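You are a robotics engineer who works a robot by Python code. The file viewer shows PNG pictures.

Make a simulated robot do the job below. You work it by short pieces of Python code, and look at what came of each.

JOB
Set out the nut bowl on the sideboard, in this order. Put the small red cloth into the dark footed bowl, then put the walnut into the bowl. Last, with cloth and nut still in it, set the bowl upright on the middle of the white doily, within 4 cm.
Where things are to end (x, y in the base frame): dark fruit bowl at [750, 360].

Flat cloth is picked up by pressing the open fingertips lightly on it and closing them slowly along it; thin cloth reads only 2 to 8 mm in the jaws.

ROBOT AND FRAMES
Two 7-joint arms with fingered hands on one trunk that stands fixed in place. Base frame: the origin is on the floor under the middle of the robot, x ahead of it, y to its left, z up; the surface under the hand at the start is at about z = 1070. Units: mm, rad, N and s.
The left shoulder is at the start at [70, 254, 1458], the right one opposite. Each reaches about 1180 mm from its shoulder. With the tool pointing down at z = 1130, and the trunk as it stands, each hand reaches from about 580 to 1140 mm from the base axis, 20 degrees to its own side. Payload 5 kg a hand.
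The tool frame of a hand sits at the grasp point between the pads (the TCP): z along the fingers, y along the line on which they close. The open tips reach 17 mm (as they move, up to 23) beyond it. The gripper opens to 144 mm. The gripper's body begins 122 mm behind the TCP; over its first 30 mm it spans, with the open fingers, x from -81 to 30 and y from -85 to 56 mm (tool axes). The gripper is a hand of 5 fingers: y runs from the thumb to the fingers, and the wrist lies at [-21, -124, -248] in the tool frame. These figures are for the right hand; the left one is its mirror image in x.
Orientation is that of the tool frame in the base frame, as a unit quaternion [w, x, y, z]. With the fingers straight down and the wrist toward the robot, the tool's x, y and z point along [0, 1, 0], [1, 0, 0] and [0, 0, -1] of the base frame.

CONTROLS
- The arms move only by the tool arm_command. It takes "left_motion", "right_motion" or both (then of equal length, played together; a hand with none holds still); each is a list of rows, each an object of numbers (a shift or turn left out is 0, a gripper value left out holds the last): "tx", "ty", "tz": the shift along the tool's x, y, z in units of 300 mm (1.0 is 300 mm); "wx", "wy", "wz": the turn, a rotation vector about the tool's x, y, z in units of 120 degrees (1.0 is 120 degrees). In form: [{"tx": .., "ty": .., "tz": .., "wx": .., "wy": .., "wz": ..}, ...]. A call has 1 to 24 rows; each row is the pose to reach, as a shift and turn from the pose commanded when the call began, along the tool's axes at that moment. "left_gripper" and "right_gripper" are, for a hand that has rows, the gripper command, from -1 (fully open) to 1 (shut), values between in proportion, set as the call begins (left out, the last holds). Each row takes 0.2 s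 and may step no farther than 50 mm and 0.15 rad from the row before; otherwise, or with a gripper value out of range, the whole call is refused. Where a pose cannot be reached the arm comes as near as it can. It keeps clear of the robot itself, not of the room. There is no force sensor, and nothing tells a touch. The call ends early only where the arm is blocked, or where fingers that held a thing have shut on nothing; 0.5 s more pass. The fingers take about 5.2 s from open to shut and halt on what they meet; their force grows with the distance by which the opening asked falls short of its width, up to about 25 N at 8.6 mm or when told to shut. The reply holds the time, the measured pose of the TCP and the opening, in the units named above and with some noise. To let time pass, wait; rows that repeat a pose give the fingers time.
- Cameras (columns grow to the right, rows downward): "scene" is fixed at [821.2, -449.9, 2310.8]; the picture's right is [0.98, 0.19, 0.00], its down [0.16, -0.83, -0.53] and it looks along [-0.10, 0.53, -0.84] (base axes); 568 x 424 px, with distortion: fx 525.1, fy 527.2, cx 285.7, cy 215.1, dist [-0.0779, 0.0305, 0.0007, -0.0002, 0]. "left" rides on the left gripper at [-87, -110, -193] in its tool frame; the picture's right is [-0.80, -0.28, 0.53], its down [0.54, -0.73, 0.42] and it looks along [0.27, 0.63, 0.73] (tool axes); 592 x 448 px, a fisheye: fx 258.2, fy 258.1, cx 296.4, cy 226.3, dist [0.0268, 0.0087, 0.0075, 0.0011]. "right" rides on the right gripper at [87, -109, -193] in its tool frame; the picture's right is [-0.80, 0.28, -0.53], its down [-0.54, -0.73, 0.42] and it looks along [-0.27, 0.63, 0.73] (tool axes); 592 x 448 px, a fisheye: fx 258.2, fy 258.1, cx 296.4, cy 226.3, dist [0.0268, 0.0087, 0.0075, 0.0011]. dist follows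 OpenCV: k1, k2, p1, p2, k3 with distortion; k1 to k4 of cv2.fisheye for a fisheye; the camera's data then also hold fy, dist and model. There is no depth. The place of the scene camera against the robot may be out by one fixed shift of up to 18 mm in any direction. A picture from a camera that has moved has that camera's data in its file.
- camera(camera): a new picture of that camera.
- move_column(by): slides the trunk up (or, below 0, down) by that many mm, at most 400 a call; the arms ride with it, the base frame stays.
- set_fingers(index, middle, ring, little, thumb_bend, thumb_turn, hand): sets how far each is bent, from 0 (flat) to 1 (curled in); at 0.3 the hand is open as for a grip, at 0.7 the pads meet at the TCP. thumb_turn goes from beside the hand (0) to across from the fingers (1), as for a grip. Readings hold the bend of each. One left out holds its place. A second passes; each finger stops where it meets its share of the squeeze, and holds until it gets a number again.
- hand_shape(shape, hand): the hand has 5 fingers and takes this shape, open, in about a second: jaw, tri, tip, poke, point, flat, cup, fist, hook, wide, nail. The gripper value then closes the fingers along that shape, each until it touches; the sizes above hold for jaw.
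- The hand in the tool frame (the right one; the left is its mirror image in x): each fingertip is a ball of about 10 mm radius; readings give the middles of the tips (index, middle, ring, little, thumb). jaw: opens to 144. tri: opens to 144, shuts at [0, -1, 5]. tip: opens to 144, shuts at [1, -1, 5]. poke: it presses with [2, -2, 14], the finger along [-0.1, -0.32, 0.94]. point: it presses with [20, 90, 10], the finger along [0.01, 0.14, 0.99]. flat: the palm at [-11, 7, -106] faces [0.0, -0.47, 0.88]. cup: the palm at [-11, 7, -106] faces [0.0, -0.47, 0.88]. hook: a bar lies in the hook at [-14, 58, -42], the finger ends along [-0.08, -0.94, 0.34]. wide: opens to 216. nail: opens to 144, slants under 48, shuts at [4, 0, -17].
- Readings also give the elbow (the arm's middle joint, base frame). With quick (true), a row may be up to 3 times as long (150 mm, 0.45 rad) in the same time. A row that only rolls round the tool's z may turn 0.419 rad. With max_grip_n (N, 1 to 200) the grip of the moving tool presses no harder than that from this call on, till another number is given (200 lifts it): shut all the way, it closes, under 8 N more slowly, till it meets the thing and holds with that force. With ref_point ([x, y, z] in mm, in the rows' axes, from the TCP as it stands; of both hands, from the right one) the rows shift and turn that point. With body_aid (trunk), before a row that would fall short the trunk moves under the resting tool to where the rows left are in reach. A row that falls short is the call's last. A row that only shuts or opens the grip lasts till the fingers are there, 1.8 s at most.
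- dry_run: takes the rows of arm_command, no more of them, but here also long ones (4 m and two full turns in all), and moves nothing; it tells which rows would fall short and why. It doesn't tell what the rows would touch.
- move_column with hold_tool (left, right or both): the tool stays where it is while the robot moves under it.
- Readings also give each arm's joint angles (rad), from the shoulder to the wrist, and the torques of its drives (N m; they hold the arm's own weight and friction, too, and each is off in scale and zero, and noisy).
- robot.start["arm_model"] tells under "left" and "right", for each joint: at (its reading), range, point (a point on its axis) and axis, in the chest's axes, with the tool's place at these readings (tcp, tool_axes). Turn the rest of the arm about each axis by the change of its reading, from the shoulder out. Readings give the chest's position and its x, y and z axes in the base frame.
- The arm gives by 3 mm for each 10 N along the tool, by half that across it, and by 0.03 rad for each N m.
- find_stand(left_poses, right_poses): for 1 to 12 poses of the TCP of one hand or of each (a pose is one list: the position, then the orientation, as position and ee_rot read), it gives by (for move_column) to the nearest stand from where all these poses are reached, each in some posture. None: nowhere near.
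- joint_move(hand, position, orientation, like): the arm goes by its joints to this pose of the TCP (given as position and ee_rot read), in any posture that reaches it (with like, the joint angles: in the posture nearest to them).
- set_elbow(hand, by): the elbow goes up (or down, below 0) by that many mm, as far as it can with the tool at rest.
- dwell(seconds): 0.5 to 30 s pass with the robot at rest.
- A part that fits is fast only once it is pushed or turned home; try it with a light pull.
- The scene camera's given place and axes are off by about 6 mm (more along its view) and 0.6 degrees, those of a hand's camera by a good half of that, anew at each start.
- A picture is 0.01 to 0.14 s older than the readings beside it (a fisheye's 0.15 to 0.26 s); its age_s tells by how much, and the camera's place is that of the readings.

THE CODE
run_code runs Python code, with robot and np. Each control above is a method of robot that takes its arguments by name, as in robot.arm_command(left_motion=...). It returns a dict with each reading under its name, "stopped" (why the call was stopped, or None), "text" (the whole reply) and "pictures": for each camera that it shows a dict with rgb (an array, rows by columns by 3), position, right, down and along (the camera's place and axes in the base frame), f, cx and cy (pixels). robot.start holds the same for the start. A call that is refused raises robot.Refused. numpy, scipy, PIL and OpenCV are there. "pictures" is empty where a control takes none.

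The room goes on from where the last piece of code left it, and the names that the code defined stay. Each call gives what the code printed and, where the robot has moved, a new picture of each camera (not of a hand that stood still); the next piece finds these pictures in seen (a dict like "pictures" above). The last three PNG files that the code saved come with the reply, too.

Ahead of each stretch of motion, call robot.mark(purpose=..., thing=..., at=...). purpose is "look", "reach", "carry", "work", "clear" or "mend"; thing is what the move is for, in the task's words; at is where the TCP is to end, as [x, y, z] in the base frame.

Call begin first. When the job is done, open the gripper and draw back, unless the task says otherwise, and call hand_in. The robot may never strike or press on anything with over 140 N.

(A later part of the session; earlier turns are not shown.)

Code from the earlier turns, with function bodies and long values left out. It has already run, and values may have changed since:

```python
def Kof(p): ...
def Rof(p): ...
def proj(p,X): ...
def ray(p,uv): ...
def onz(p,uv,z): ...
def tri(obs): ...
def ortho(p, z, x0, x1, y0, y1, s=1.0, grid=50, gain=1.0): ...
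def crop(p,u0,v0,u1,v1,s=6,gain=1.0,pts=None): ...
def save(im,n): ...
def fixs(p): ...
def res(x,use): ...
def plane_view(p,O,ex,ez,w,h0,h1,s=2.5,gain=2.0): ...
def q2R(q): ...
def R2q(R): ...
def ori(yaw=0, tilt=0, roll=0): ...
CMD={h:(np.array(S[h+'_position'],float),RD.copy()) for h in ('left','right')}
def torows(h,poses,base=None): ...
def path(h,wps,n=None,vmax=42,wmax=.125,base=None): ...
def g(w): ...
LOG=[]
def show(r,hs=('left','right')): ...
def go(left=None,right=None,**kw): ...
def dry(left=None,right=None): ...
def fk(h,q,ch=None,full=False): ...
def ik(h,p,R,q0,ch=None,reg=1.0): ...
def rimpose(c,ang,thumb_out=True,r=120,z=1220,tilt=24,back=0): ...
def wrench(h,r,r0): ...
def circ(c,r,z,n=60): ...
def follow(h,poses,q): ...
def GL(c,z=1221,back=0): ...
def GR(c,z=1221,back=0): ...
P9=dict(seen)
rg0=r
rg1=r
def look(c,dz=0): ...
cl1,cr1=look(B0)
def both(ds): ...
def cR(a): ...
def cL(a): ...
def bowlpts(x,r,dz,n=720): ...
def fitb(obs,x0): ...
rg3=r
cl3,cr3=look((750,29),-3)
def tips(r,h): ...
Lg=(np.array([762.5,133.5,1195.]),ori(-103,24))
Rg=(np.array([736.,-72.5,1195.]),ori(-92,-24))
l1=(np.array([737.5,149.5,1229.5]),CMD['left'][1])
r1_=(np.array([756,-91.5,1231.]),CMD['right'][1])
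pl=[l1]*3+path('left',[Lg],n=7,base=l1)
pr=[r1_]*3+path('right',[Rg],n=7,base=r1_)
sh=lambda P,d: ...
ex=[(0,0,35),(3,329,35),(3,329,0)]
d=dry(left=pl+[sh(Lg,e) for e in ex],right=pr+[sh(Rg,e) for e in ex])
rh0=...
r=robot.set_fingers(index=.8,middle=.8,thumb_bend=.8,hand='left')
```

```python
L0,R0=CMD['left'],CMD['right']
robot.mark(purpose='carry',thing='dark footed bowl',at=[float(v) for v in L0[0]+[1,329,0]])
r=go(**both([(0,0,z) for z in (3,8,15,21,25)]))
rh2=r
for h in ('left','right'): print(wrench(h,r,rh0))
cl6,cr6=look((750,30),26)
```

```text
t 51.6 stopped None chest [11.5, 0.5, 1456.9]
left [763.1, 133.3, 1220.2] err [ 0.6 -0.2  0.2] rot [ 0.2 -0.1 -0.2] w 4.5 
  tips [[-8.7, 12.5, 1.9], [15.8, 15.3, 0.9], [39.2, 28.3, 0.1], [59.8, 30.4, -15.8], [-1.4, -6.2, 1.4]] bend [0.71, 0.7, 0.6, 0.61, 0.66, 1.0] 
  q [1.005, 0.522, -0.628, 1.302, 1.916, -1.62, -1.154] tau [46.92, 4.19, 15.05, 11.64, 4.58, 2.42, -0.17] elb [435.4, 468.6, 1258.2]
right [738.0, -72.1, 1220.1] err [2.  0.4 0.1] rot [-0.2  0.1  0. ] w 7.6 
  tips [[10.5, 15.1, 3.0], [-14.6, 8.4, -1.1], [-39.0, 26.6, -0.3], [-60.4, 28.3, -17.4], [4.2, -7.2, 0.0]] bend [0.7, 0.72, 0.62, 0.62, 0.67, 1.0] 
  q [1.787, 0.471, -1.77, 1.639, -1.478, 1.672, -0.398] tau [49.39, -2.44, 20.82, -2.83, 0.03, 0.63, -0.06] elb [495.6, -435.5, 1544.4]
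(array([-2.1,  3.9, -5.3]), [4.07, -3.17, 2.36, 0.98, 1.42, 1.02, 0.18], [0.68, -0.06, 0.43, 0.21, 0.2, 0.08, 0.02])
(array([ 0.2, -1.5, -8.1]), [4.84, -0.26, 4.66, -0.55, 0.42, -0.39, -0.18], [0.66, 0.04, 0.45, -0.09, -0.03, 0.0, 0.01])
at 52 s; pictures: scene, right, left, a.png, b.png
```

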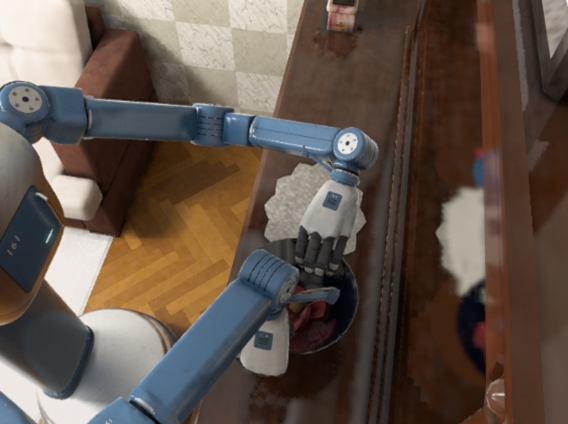

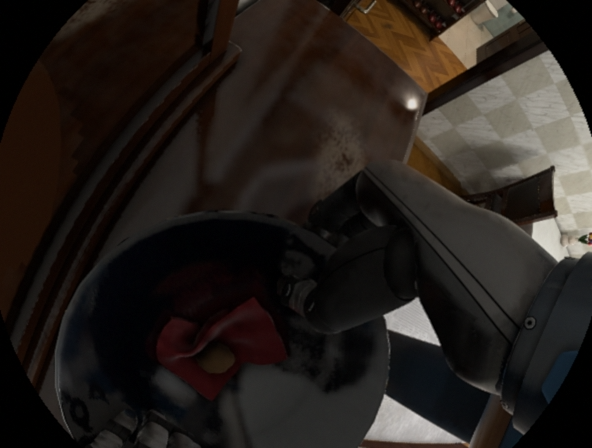

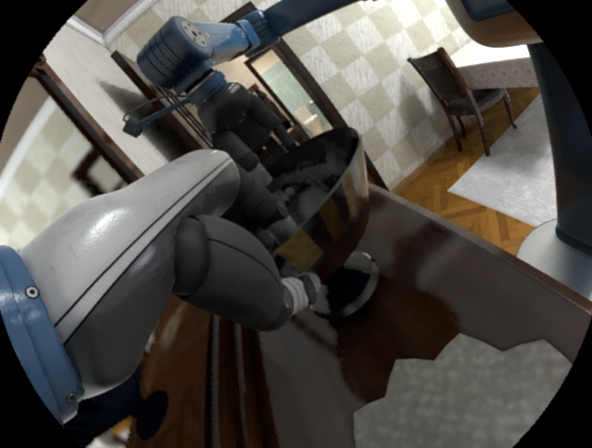

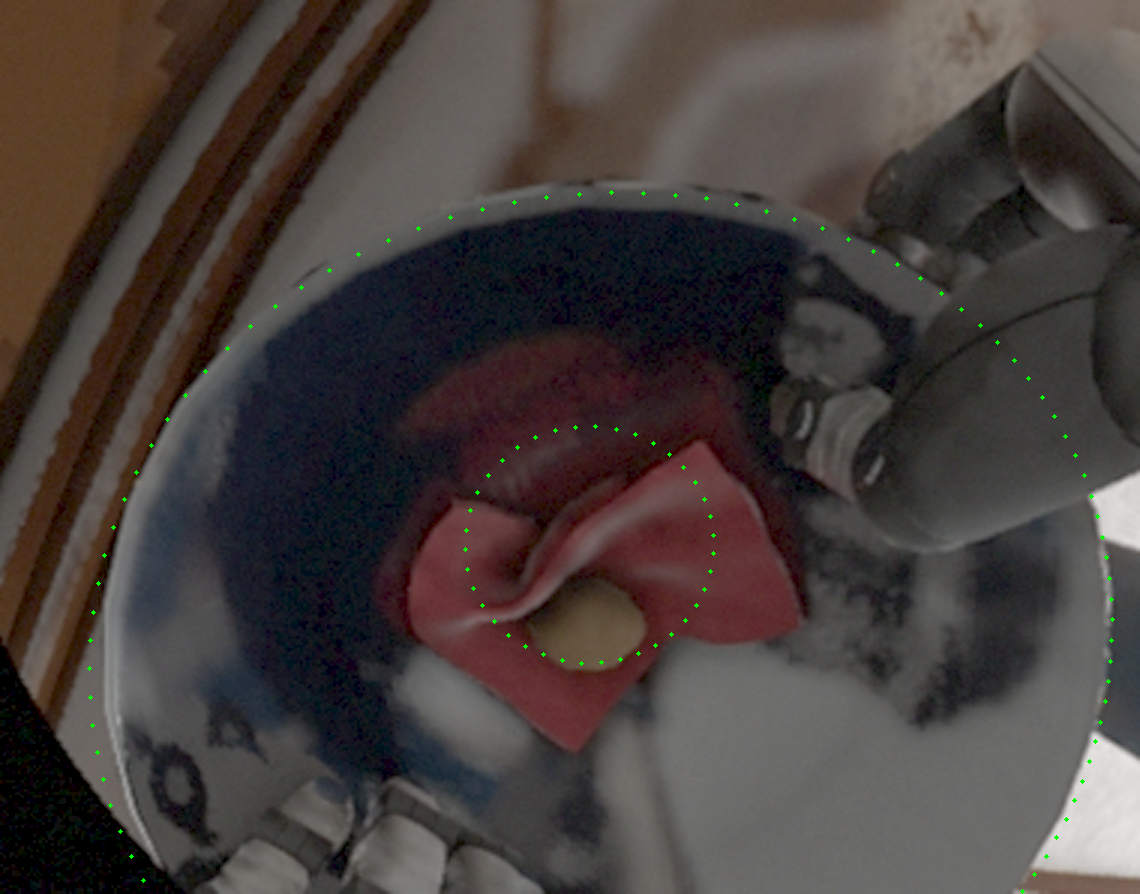

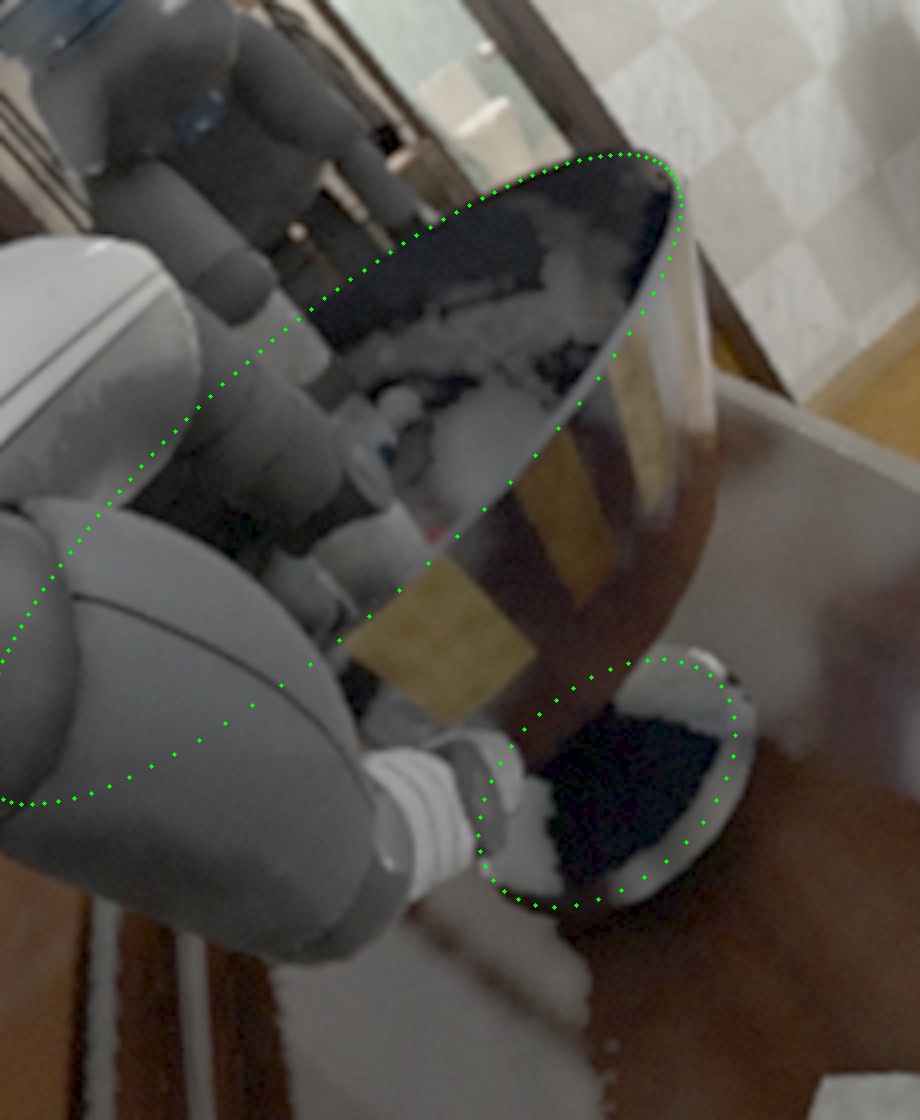

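```python
n=16;t=np.arange(1,n+1)/n;s=.5-.5*np.cos(np.pi*t)
zz=np.interp(t,[0,.25,.65,1],[25,31,29,11])
mv=both([(3*a,329*a,z) for a,z in zip(s,zz)])
d=dry(**mv)
if d['text'].startswith('every'):
    r=go(**mv);rh3=r
    cl7,cr7=look((751,359),12)
```

```text
every row is in reach
left fingertips at the last pose, as now bent (base frame): [[754.0, 453.0, 1209.0], [778.0, 445.0, 1211.0], [798.0, 429.0, 1217.0], [819.0, 428.0, 1234.0], [765.0, 468.0, 1202.0]]
right fingertips at the last pose, as now bent (base frame): [[749.0, 244.0, 1196.0], [724.0, 249.0, 1204.0], [700.0, 234.0, 1195.0], [677.0, 226.0, 1209.0], [744.0, 263.0, 1208.0]]
t 55.4 stopped None chest [10.7, 4.8, 1456.7]
left [766.2, 463.9, 1205.6] err [ 0.7  1.4 -0.4] rot [ 0.1 -0.  -0.3] w 4.5 
  tips [[-9.5, 13.1, 1.8], [15.8, 15.3, 0.9], [39.2, 28.3, 0.1], [59.8, 30.4, -15.8], [-1.4, -6.2, 1.4]] bend [0.71, 0.7, 0.6, 0.61, 0.66, 1.0] 
  q [1.169, 0.759, -0.707, 0.764, 2.026, -1.998, -1.634] tau [46.67, 12.23, 12.87, 9.96, 4.09, 0.13, -0.12] elb [404.9, 556.6, 1345.5]
right [738.1, 256.5, 1205.0] err [-0.9  0.  -1. ] rot [-0.2  0.1  0. ] w 7.6 
  tips [[10.5, 15.1, 3.0], [-14.6, 8.4, -1.1], [-39.0, 26.6, -0.3], [-60.4, 28.3, -17.4], [4.6, -6.9, 0.6]] bend [0.7, 0.72, 0.62, 0.62, 0.67, 1.0] 
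  q [1.688, -0.208, -1.684, 1.002, -1.482, 1.73, -0.342] tau [48.88, 1.11, 16.15, -2.04, -0.54, 1.38, -0.14] elb [520.0, -125.4, 1506.8]
at 55 s; pictures: scene, right, left, a.png, b.png
```

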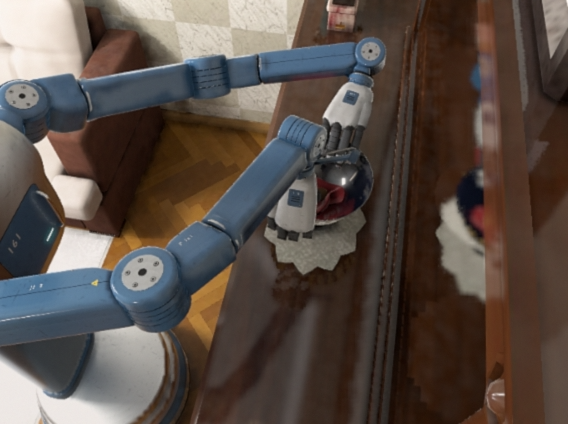

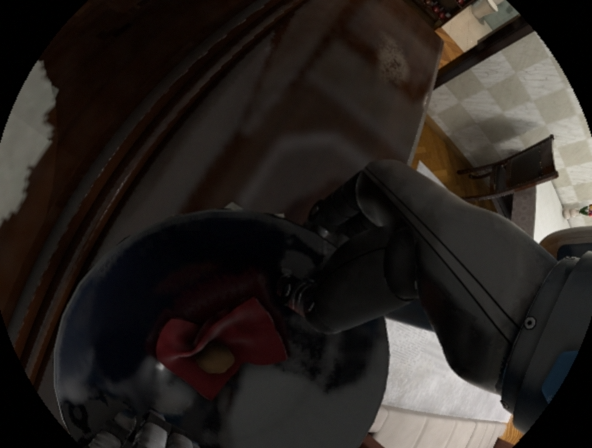

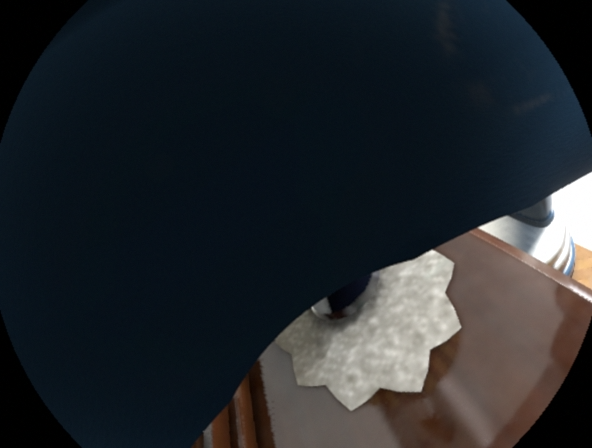

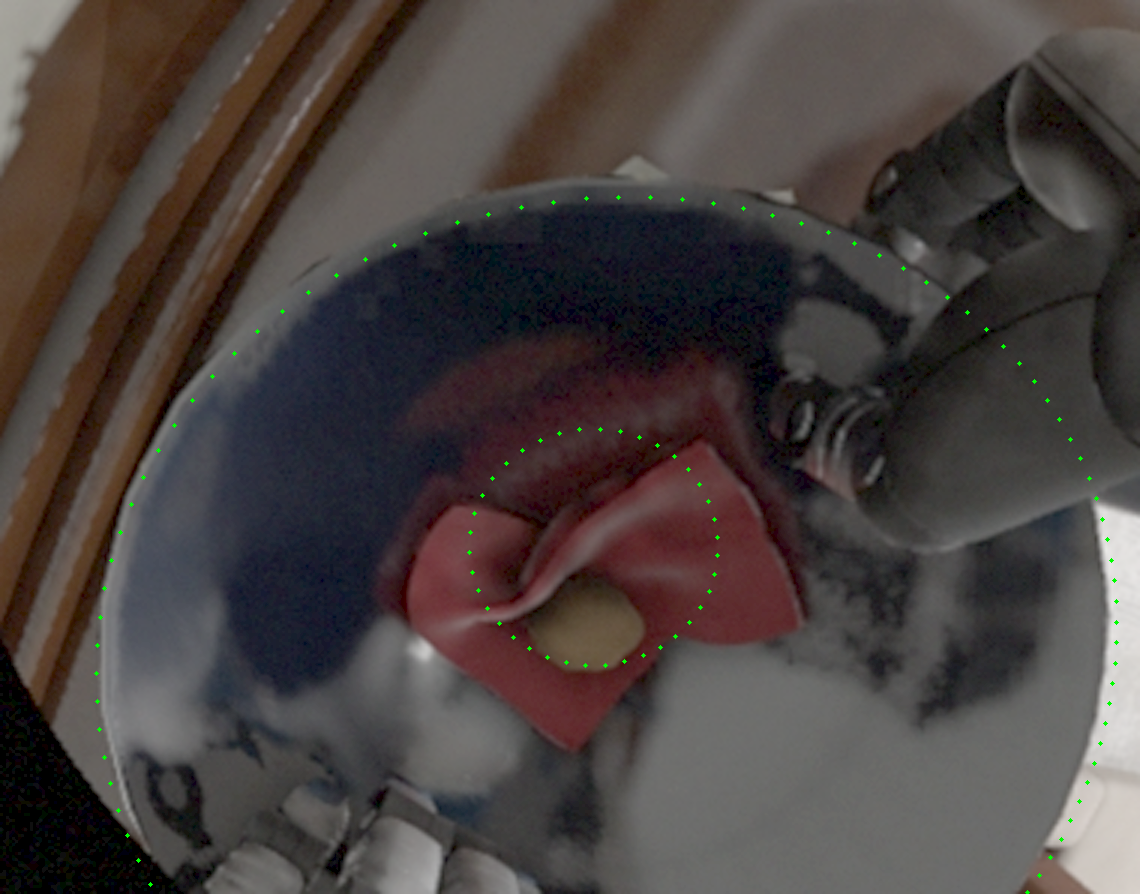

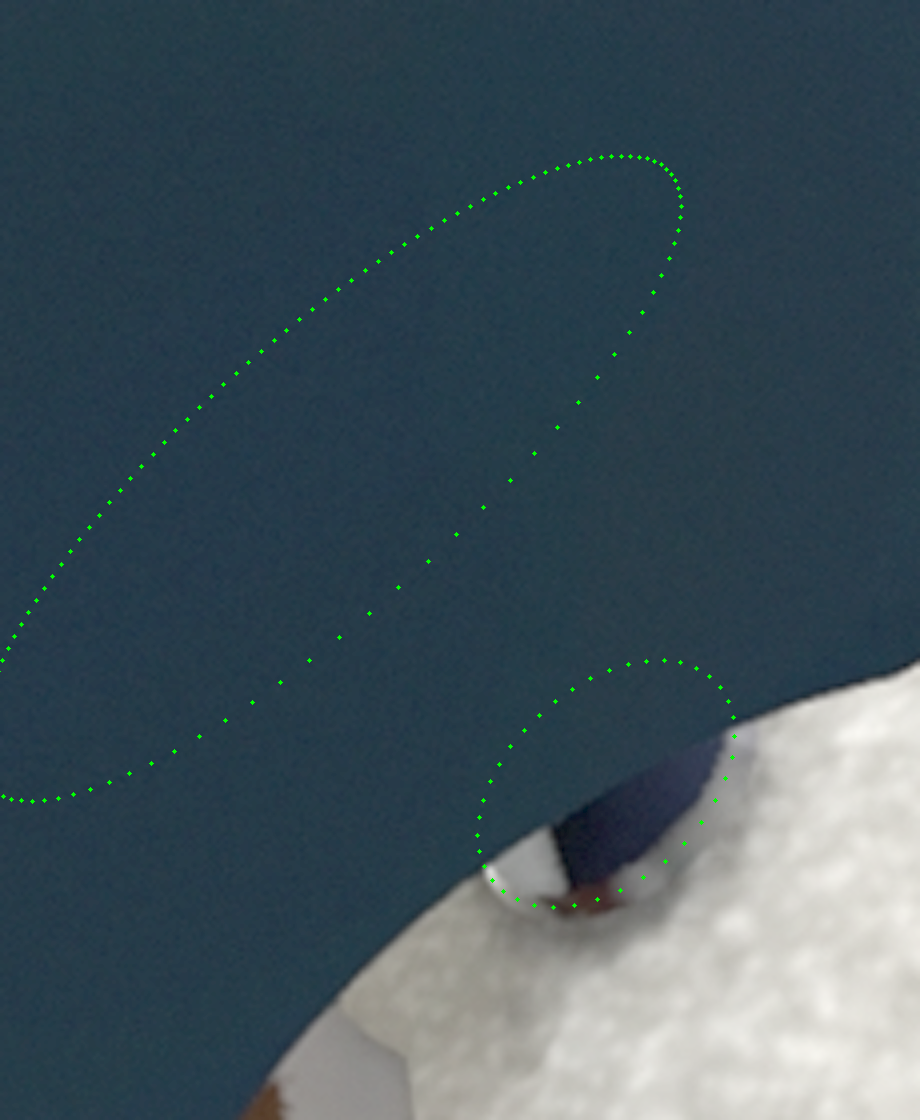

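```python
r=go(**both([(2.5,329,z) for z in (7,3,0,-2,-3.5)]));rh4=r
for h in ('left','right'): print(wrench(h,r,rh3))
cl8,cr8=look((751,359),0)
```

```text
t 56.8 stopped None chest [8.4, 5.1, 1456.8]
left [764.5, 463.8, 1195.0] err [-0.5  1.3  3.5] rot [-0.1 -0.1 -0. ] w 4.3 
  tips [[-9.5, 13.1, 1.8], [15.8, 15.3, 0.9], [39.2, 28.3, 0.1], [59.8, 30.4, -15.8], [-1.4, -6.2, 1.4]] bend [0.71, 0.7, 0.6, 0.61, 0.66, 1.0] 
  q [1.159, 0.752, -0.703, 0.745, 2.016, -1.995, -1.656] tau [41.12, 9.76, 9.39, 9.46, 2.77, 0.6, -0.42] elb [410.0, 559.0, 1341.0]
right [737.4, 257.1, 1195.9] err [-1.1  0.6  4.4] rot [-0.1 -0.2 -0. ] w 7.4 
  tips [[9.7, 13.6, 3.5], [-15.2, 7.1, -1.8], [-39.0, 26.6, -0.3], [-60.4, 28.3, -17.4], [4.6, -6.9, 0.6]] bend [0.7, 0.72, 0.62, 0.62, 0.67, 1.0] 
  q [1.676, -0.209, -1.693, 0.997, -1.489, 1.719, -0.344] tau [40.43, 0.62, 12.32, -0.94, -0.26, 1.6, 0.08] elb [519.9, -123.5, 1501.0]
(array([-0. ,  2.6,  8.4]), [-5.55, -2.47, -3.48, -0.5, -1.32, 0.47, -0.3], [0.69, 0.08, 0.33, 0.17, 0.19, -0.03, 0.02])
(array([ 0.6,  0.4, 12.1]), [-8.45, -0.49, -3.83, 1.1, 0.28, 0.22, 0.22], [0.66, 0.05, 0.35, -0.07, -0.03, 0.0, 0.01])
at 57 s; pictures: scene, right, left, a.png, b.png
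```

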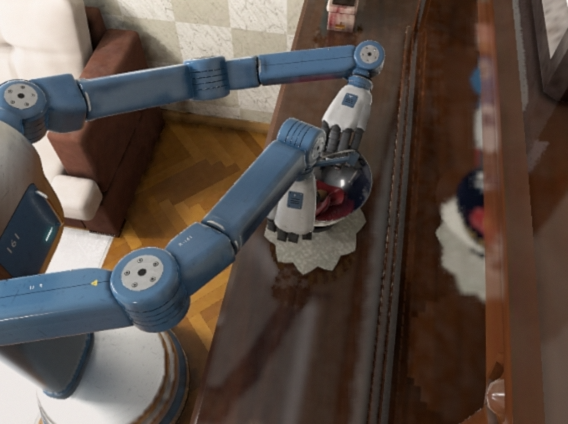

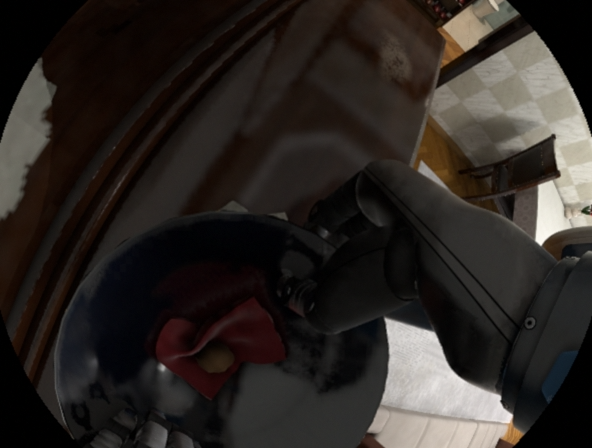

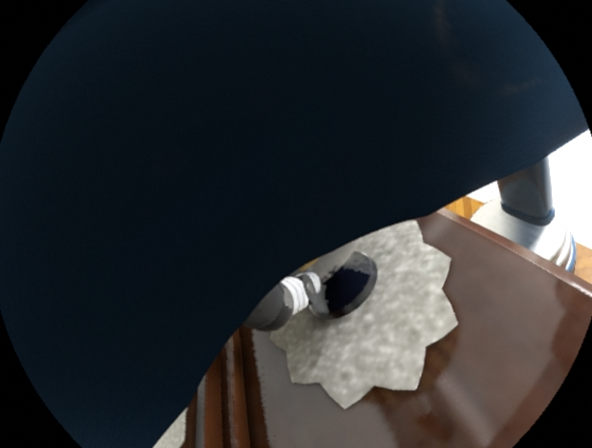

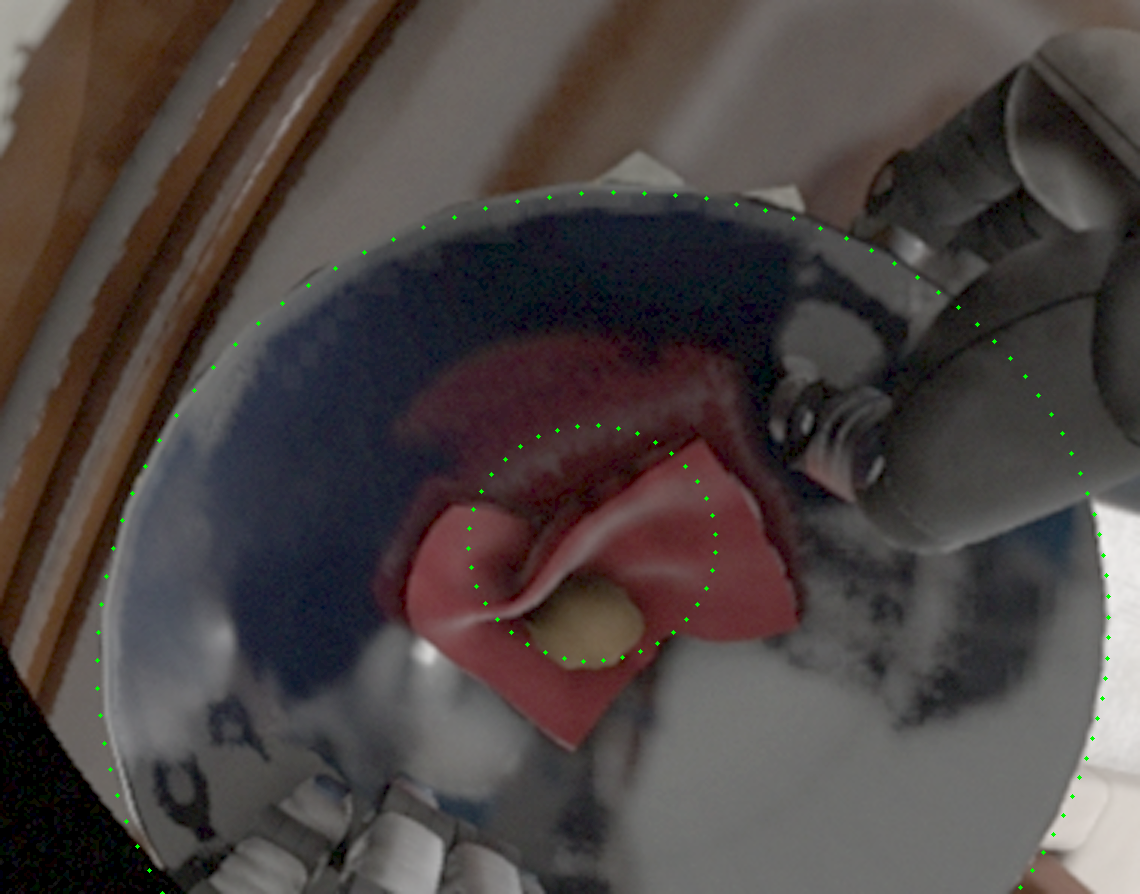

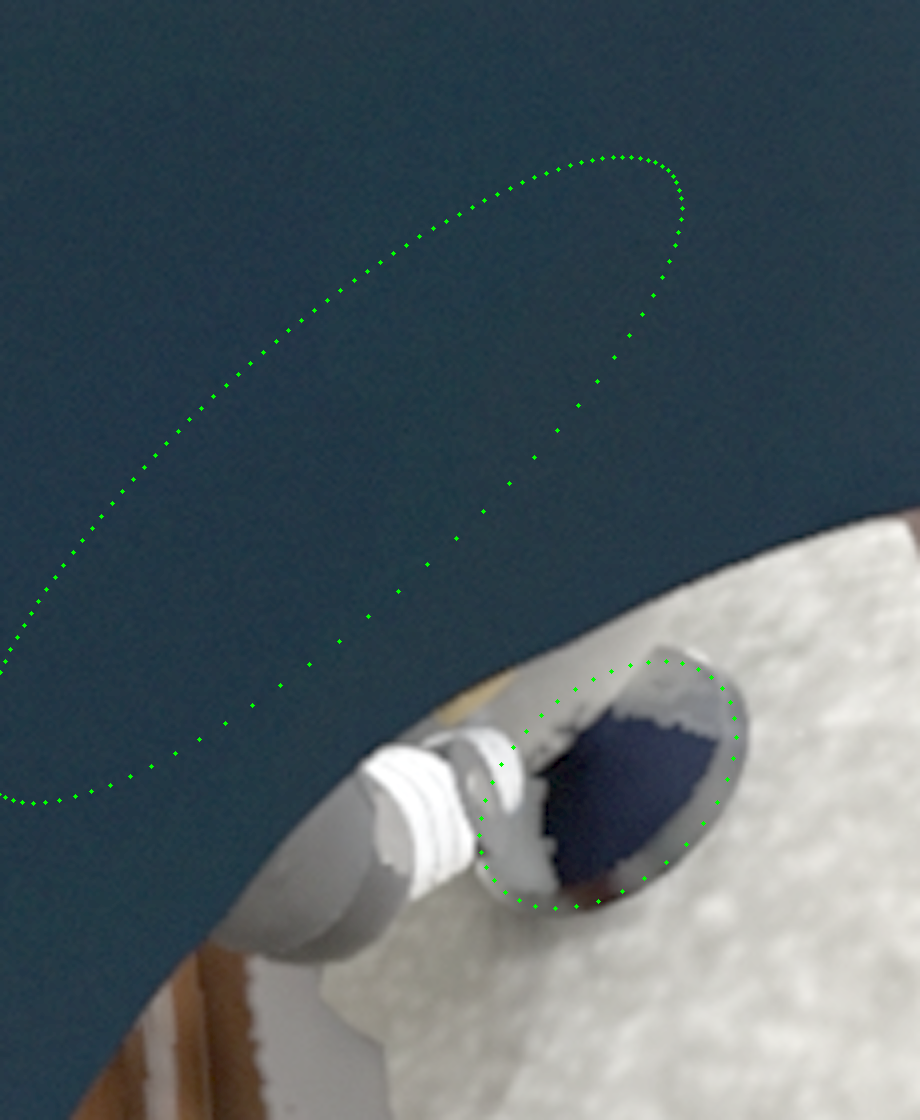

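```python
robot.mark(purpose='clear',thing='dark footed bowl',at=[700,580,1350])
r=go(**both([(2.5,329,-1)]*2),left_gripper=g(52),right_gripper=g(52));rh5=r
for h in ('left','right'): print(wrench(h,r,rh3))
Lc,Rc_=CMD['left'],CMD['right']
pl=path('left',[(Lc[0]+[-4,20,45],ori(-97,22)),(Lc[0]+[-14,46,100],ori(-88,18)),((700,580,1350),ori(-65,12))],n=14)
pr=path('right',[(Rc_[0]+[0,-20,45],ori(-92,-24)),(Rc_[0]+[-2,-46,100],ori(-90,-21)),((690,110,1350),ori(-70,-10))],n=14)
d=dry(left=pl,right=pr)
for a,b in zip(pl,pr): print(a[0],b[0])
```

```text
t 57.8 stopped None chest [10.7, 5.8, 1456.5]
left [767.1, 464.0, 1193.2] err [ 2.1  1.5 -0.8] rot [-0.   0.1 -0. ] w 32.6 
  tips [[-10.1, 22.3, 2.8], [16.5, 23.0, 1.7], [38.8, 33.6, -0.7], [60.0, 37.0, -17.1], [-2.5, -15.4, 2.2]] bend [0.66, 0.65, 0.57, 0.57, 0.62, 1.0] 
  q [1.159, 0.752, -0.703, 0.744, 2.016, -1.995, -1.656] tau [41.72, 11.9, 10.73, 9.93, 3.3, 0.08, -0.31] elb [408.5, 555.6, 1339.4]
right [739.1, 256.8, 1193.5] err [ 0.6  0.3 -0.5] rot [-0.3  0.1 -0.1] w 30.1 
  tips [[9.5, 22.1, 3.9], [-16.0, 15.9, -1.0], [-38.8, 33.7, -0.1], [-61.3, 33.2, -17.3], [3.2, -16.8, 1.9]] bend [0.65, 0.7, 0.58, 0.58, 0.63, 1.0] 
  q [1.676, -0.208, -1.693, 1.002, -1.489, 1.719, -0.34] tau [44.92, 2.26, 13.83, -1.67, -0.4, 1.03, 0.08] elb [521.5, -124.0, 1501.7]
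(array([2.6, 0.9, 5.8]), [-4.95, -0.33, -2.14, -0.03, -0.79, -0.05, -0.19], [0.69, 0.08, 0.33, 0.17, 0.19, -0.03, 0.02])
(array([-0.8,  0.9,  6.1]), [-3.96, 1.15, -2.32, 0.37, 0.14, -0.35, 0.22], [0.66, 0.05, 0.36, -0.07, -0.03, 0.0, 0.01])
every row is in reach
left fingertips at the last pose, as now bent (base frame): [[704.0, 551.0, 1352.0], [728.0, 560.0, 1352.0], [751.0, 564.0, 1357.0], [770.0, 573.0, 1375.0], [690.0, 601.0, 1342.0]]
right fingertips at the last pose, as now bent (base frame): [[708.0, 89.0, 1340.0], [683.0, 84.0, 1344.0], [666.0, 63.0, 1343.0], [647.0, 51.0, 1360.0], [684.0, 134.0, 1351.0]]
[ 764.6  465.3 1200.4] [ 738.5  253.7 1200.5]
[ 763.7  470.9 1213.2] [ 738.5  248.  1213.4]
[ 761.8  479.5 1232.4] [ 738.5  239.4 1232.7]
[ 759.4  487.9 1251.5] [ 738.4  231.  1252.2]
[ 756.5  495.9 1270.7] [ 737.8  223.1 1271.8]
[ 752.6  504.9 1288.8] [ 736.8  213.3 1290.5]
[ 747.8  515.  1302.1] [ 734.3  199.1 1306. ]
[ 741.9  525.3 1314.3] [ 729.   183.7 1319.5]
[ 735.1  535.8 1325.3] [ 721.8  167.8 1330.6]
[ 727.4  546.6 1334.7] [ 714.1  152.7 1338.6]
[ 718.9  557.5 1342.2] [ 706.1  138.2 1344.3]
[ 709.8  568.7 1347.4] [ 698.1  124.  1348. ]
[ 703.3  576.2 1349.4] [ 692.7  114.6 1349.5]
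[ 700.  580. 1350.] [ 690.  110. 1350.]
at 58 s; pictures: scene, right, left
```

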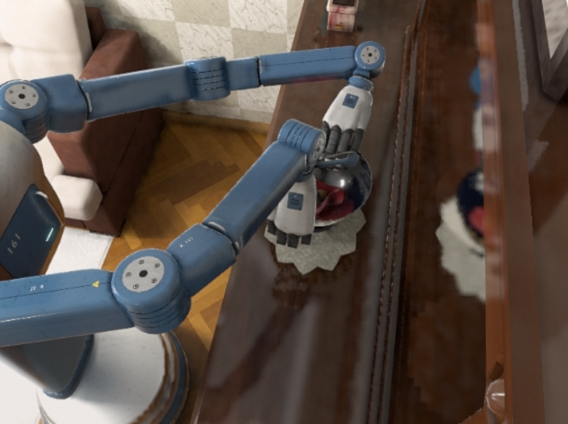

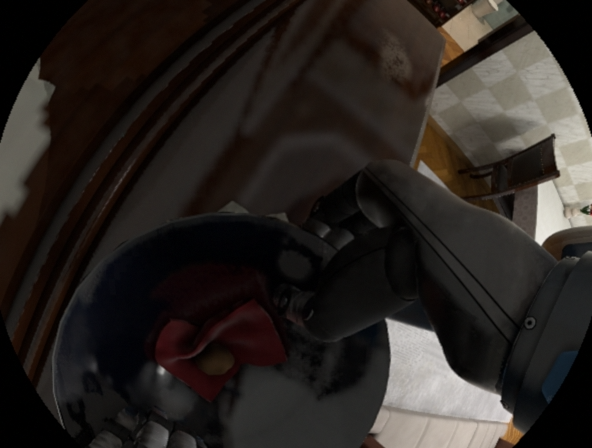

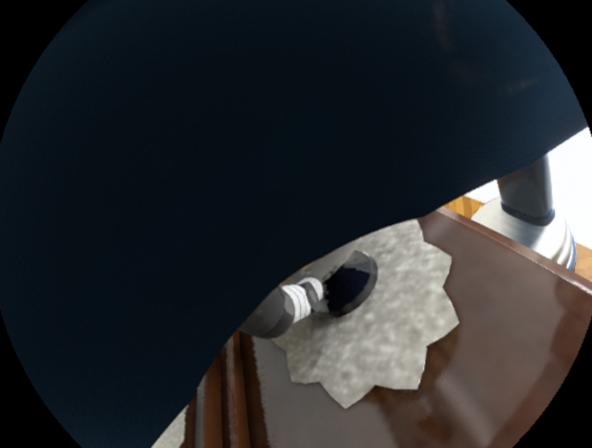

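```python
r=go(left=pl,right=pr,left_gripper=-1,right_gripper=-1)
F={k:robot.camera(camera=k)['pictures'][k] for k in ('scene','left','right')}
pts=np.vstack([circ((750,360),134.5,1247,60),circ((750,360),57,1073,24)])
save(crop(F['scene'],230,90,410,290,4.5,1.5,pts=proj(fixs(F['scene']),pts)),'a.png')
save(ortho(F['left'],1074,560,950,120,600,2,gain=1.4),'b.png')
save(crop(F['left'],240,100,500,400,3.5,1.6,pts=proj(F['left'],pts)),'c.png')
```

```text
t 62.0 stopped None chest [7.3, 4.7, 1457.4]
left [699.9, 581.1, 1349.1] err [-0.1  1.1 -0.9] rot [-0.4  0.1 -0.3] w 137.6 
  tips [[-9.7, 79.3, 5.1], [16.4, 80.9, 5.7], [38.7, 82.2, 0.4], [61.2, 80.1, -27.5], [-0.6, -83.4, 2.8]] bend [0.31, 0.3, 0.3, 0.3, 0.33, 0.97] 
  q [1.079, 1.206, -0.581, 1.306, 2.025, -1.604, -1.004] tau [31.15, 17.33, 15.29, 5.44, 2.7, 1.73, -0.36] elb [249.1, 685.0, 1395.7]
right [688.9, 108.5, 1349.7] err [-1.1 -1.5 -0.3] rot [ 0.  -0.1 -0.4] w 138.3 
  tips [[9.0, 79.5, 5.7], [-15.2, 80.9, 6.0], [-40.3, 82.9, 0.1], [-61.2, 79.3, -26.3], [-0.1, -81.1, 3.6]] bend [0.31, 0.3, 0.3, 0.31, 0.31, 0.97] 
  q [2.035, 0.037, -1.806, 1.436, -1.354, 1.824, -0.618] tau [41.71, 5.33, 14.64, -5.73, -1.24, 1.66, 0.05] elb [495.5, -234.3, 1658.2]
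at 62 s; pictures: scene, right, left, a.png, b.png, c.png
```

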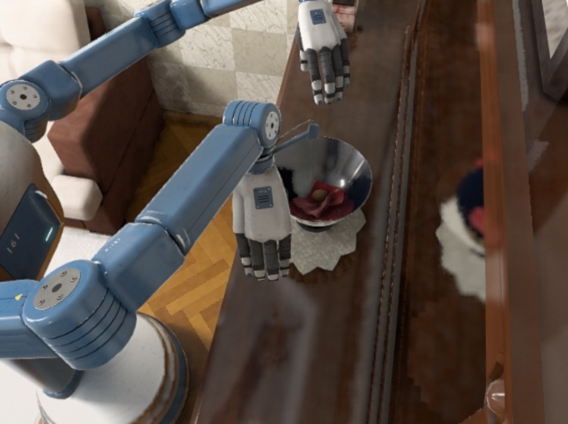

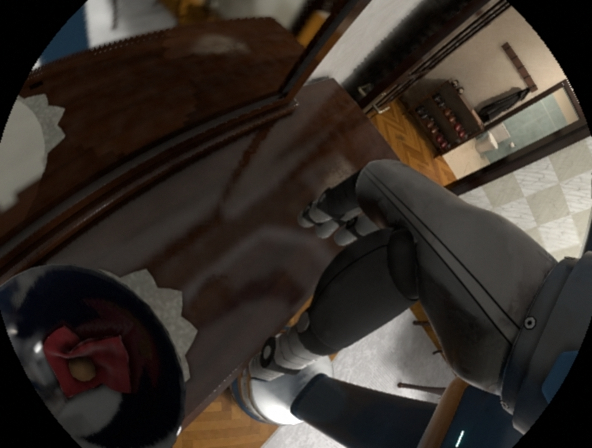

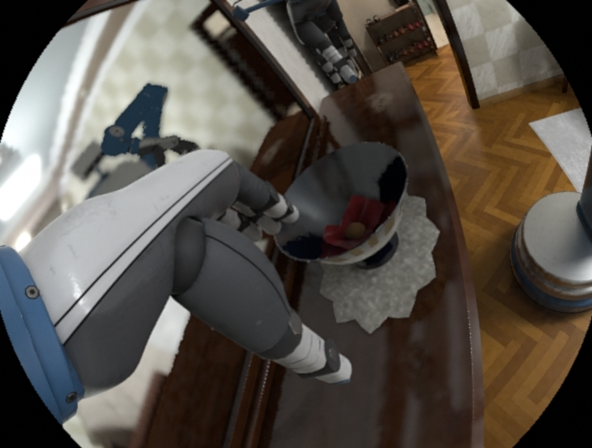

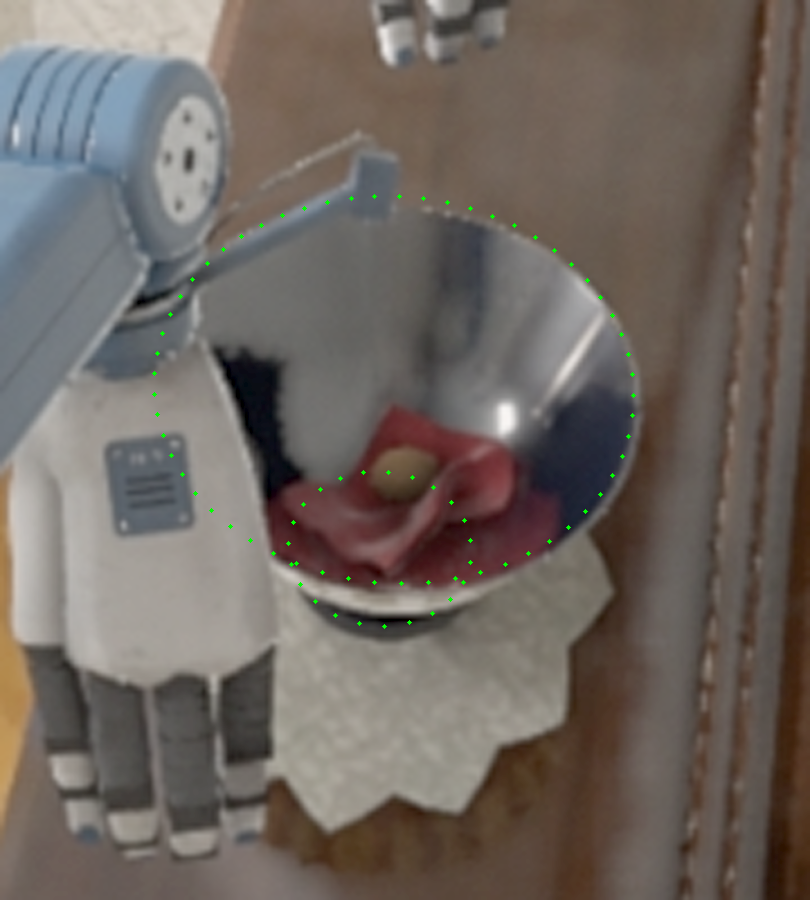

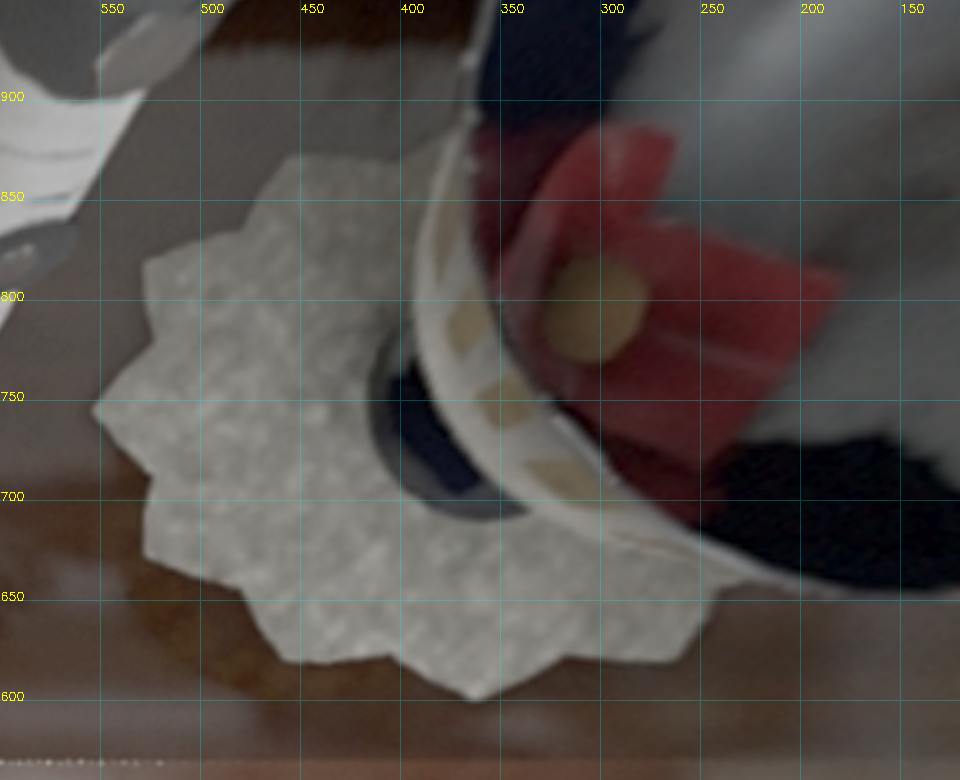

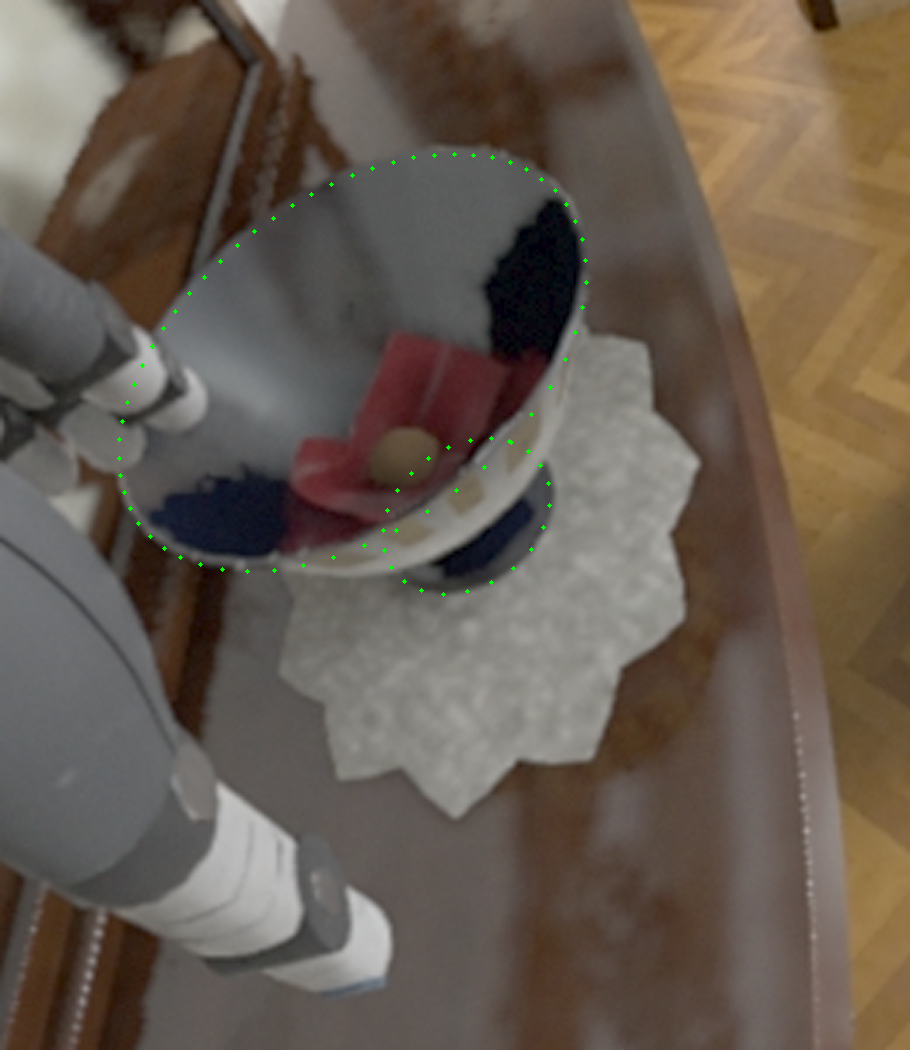

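Request:
hand_in()

```text
Handed in.
```

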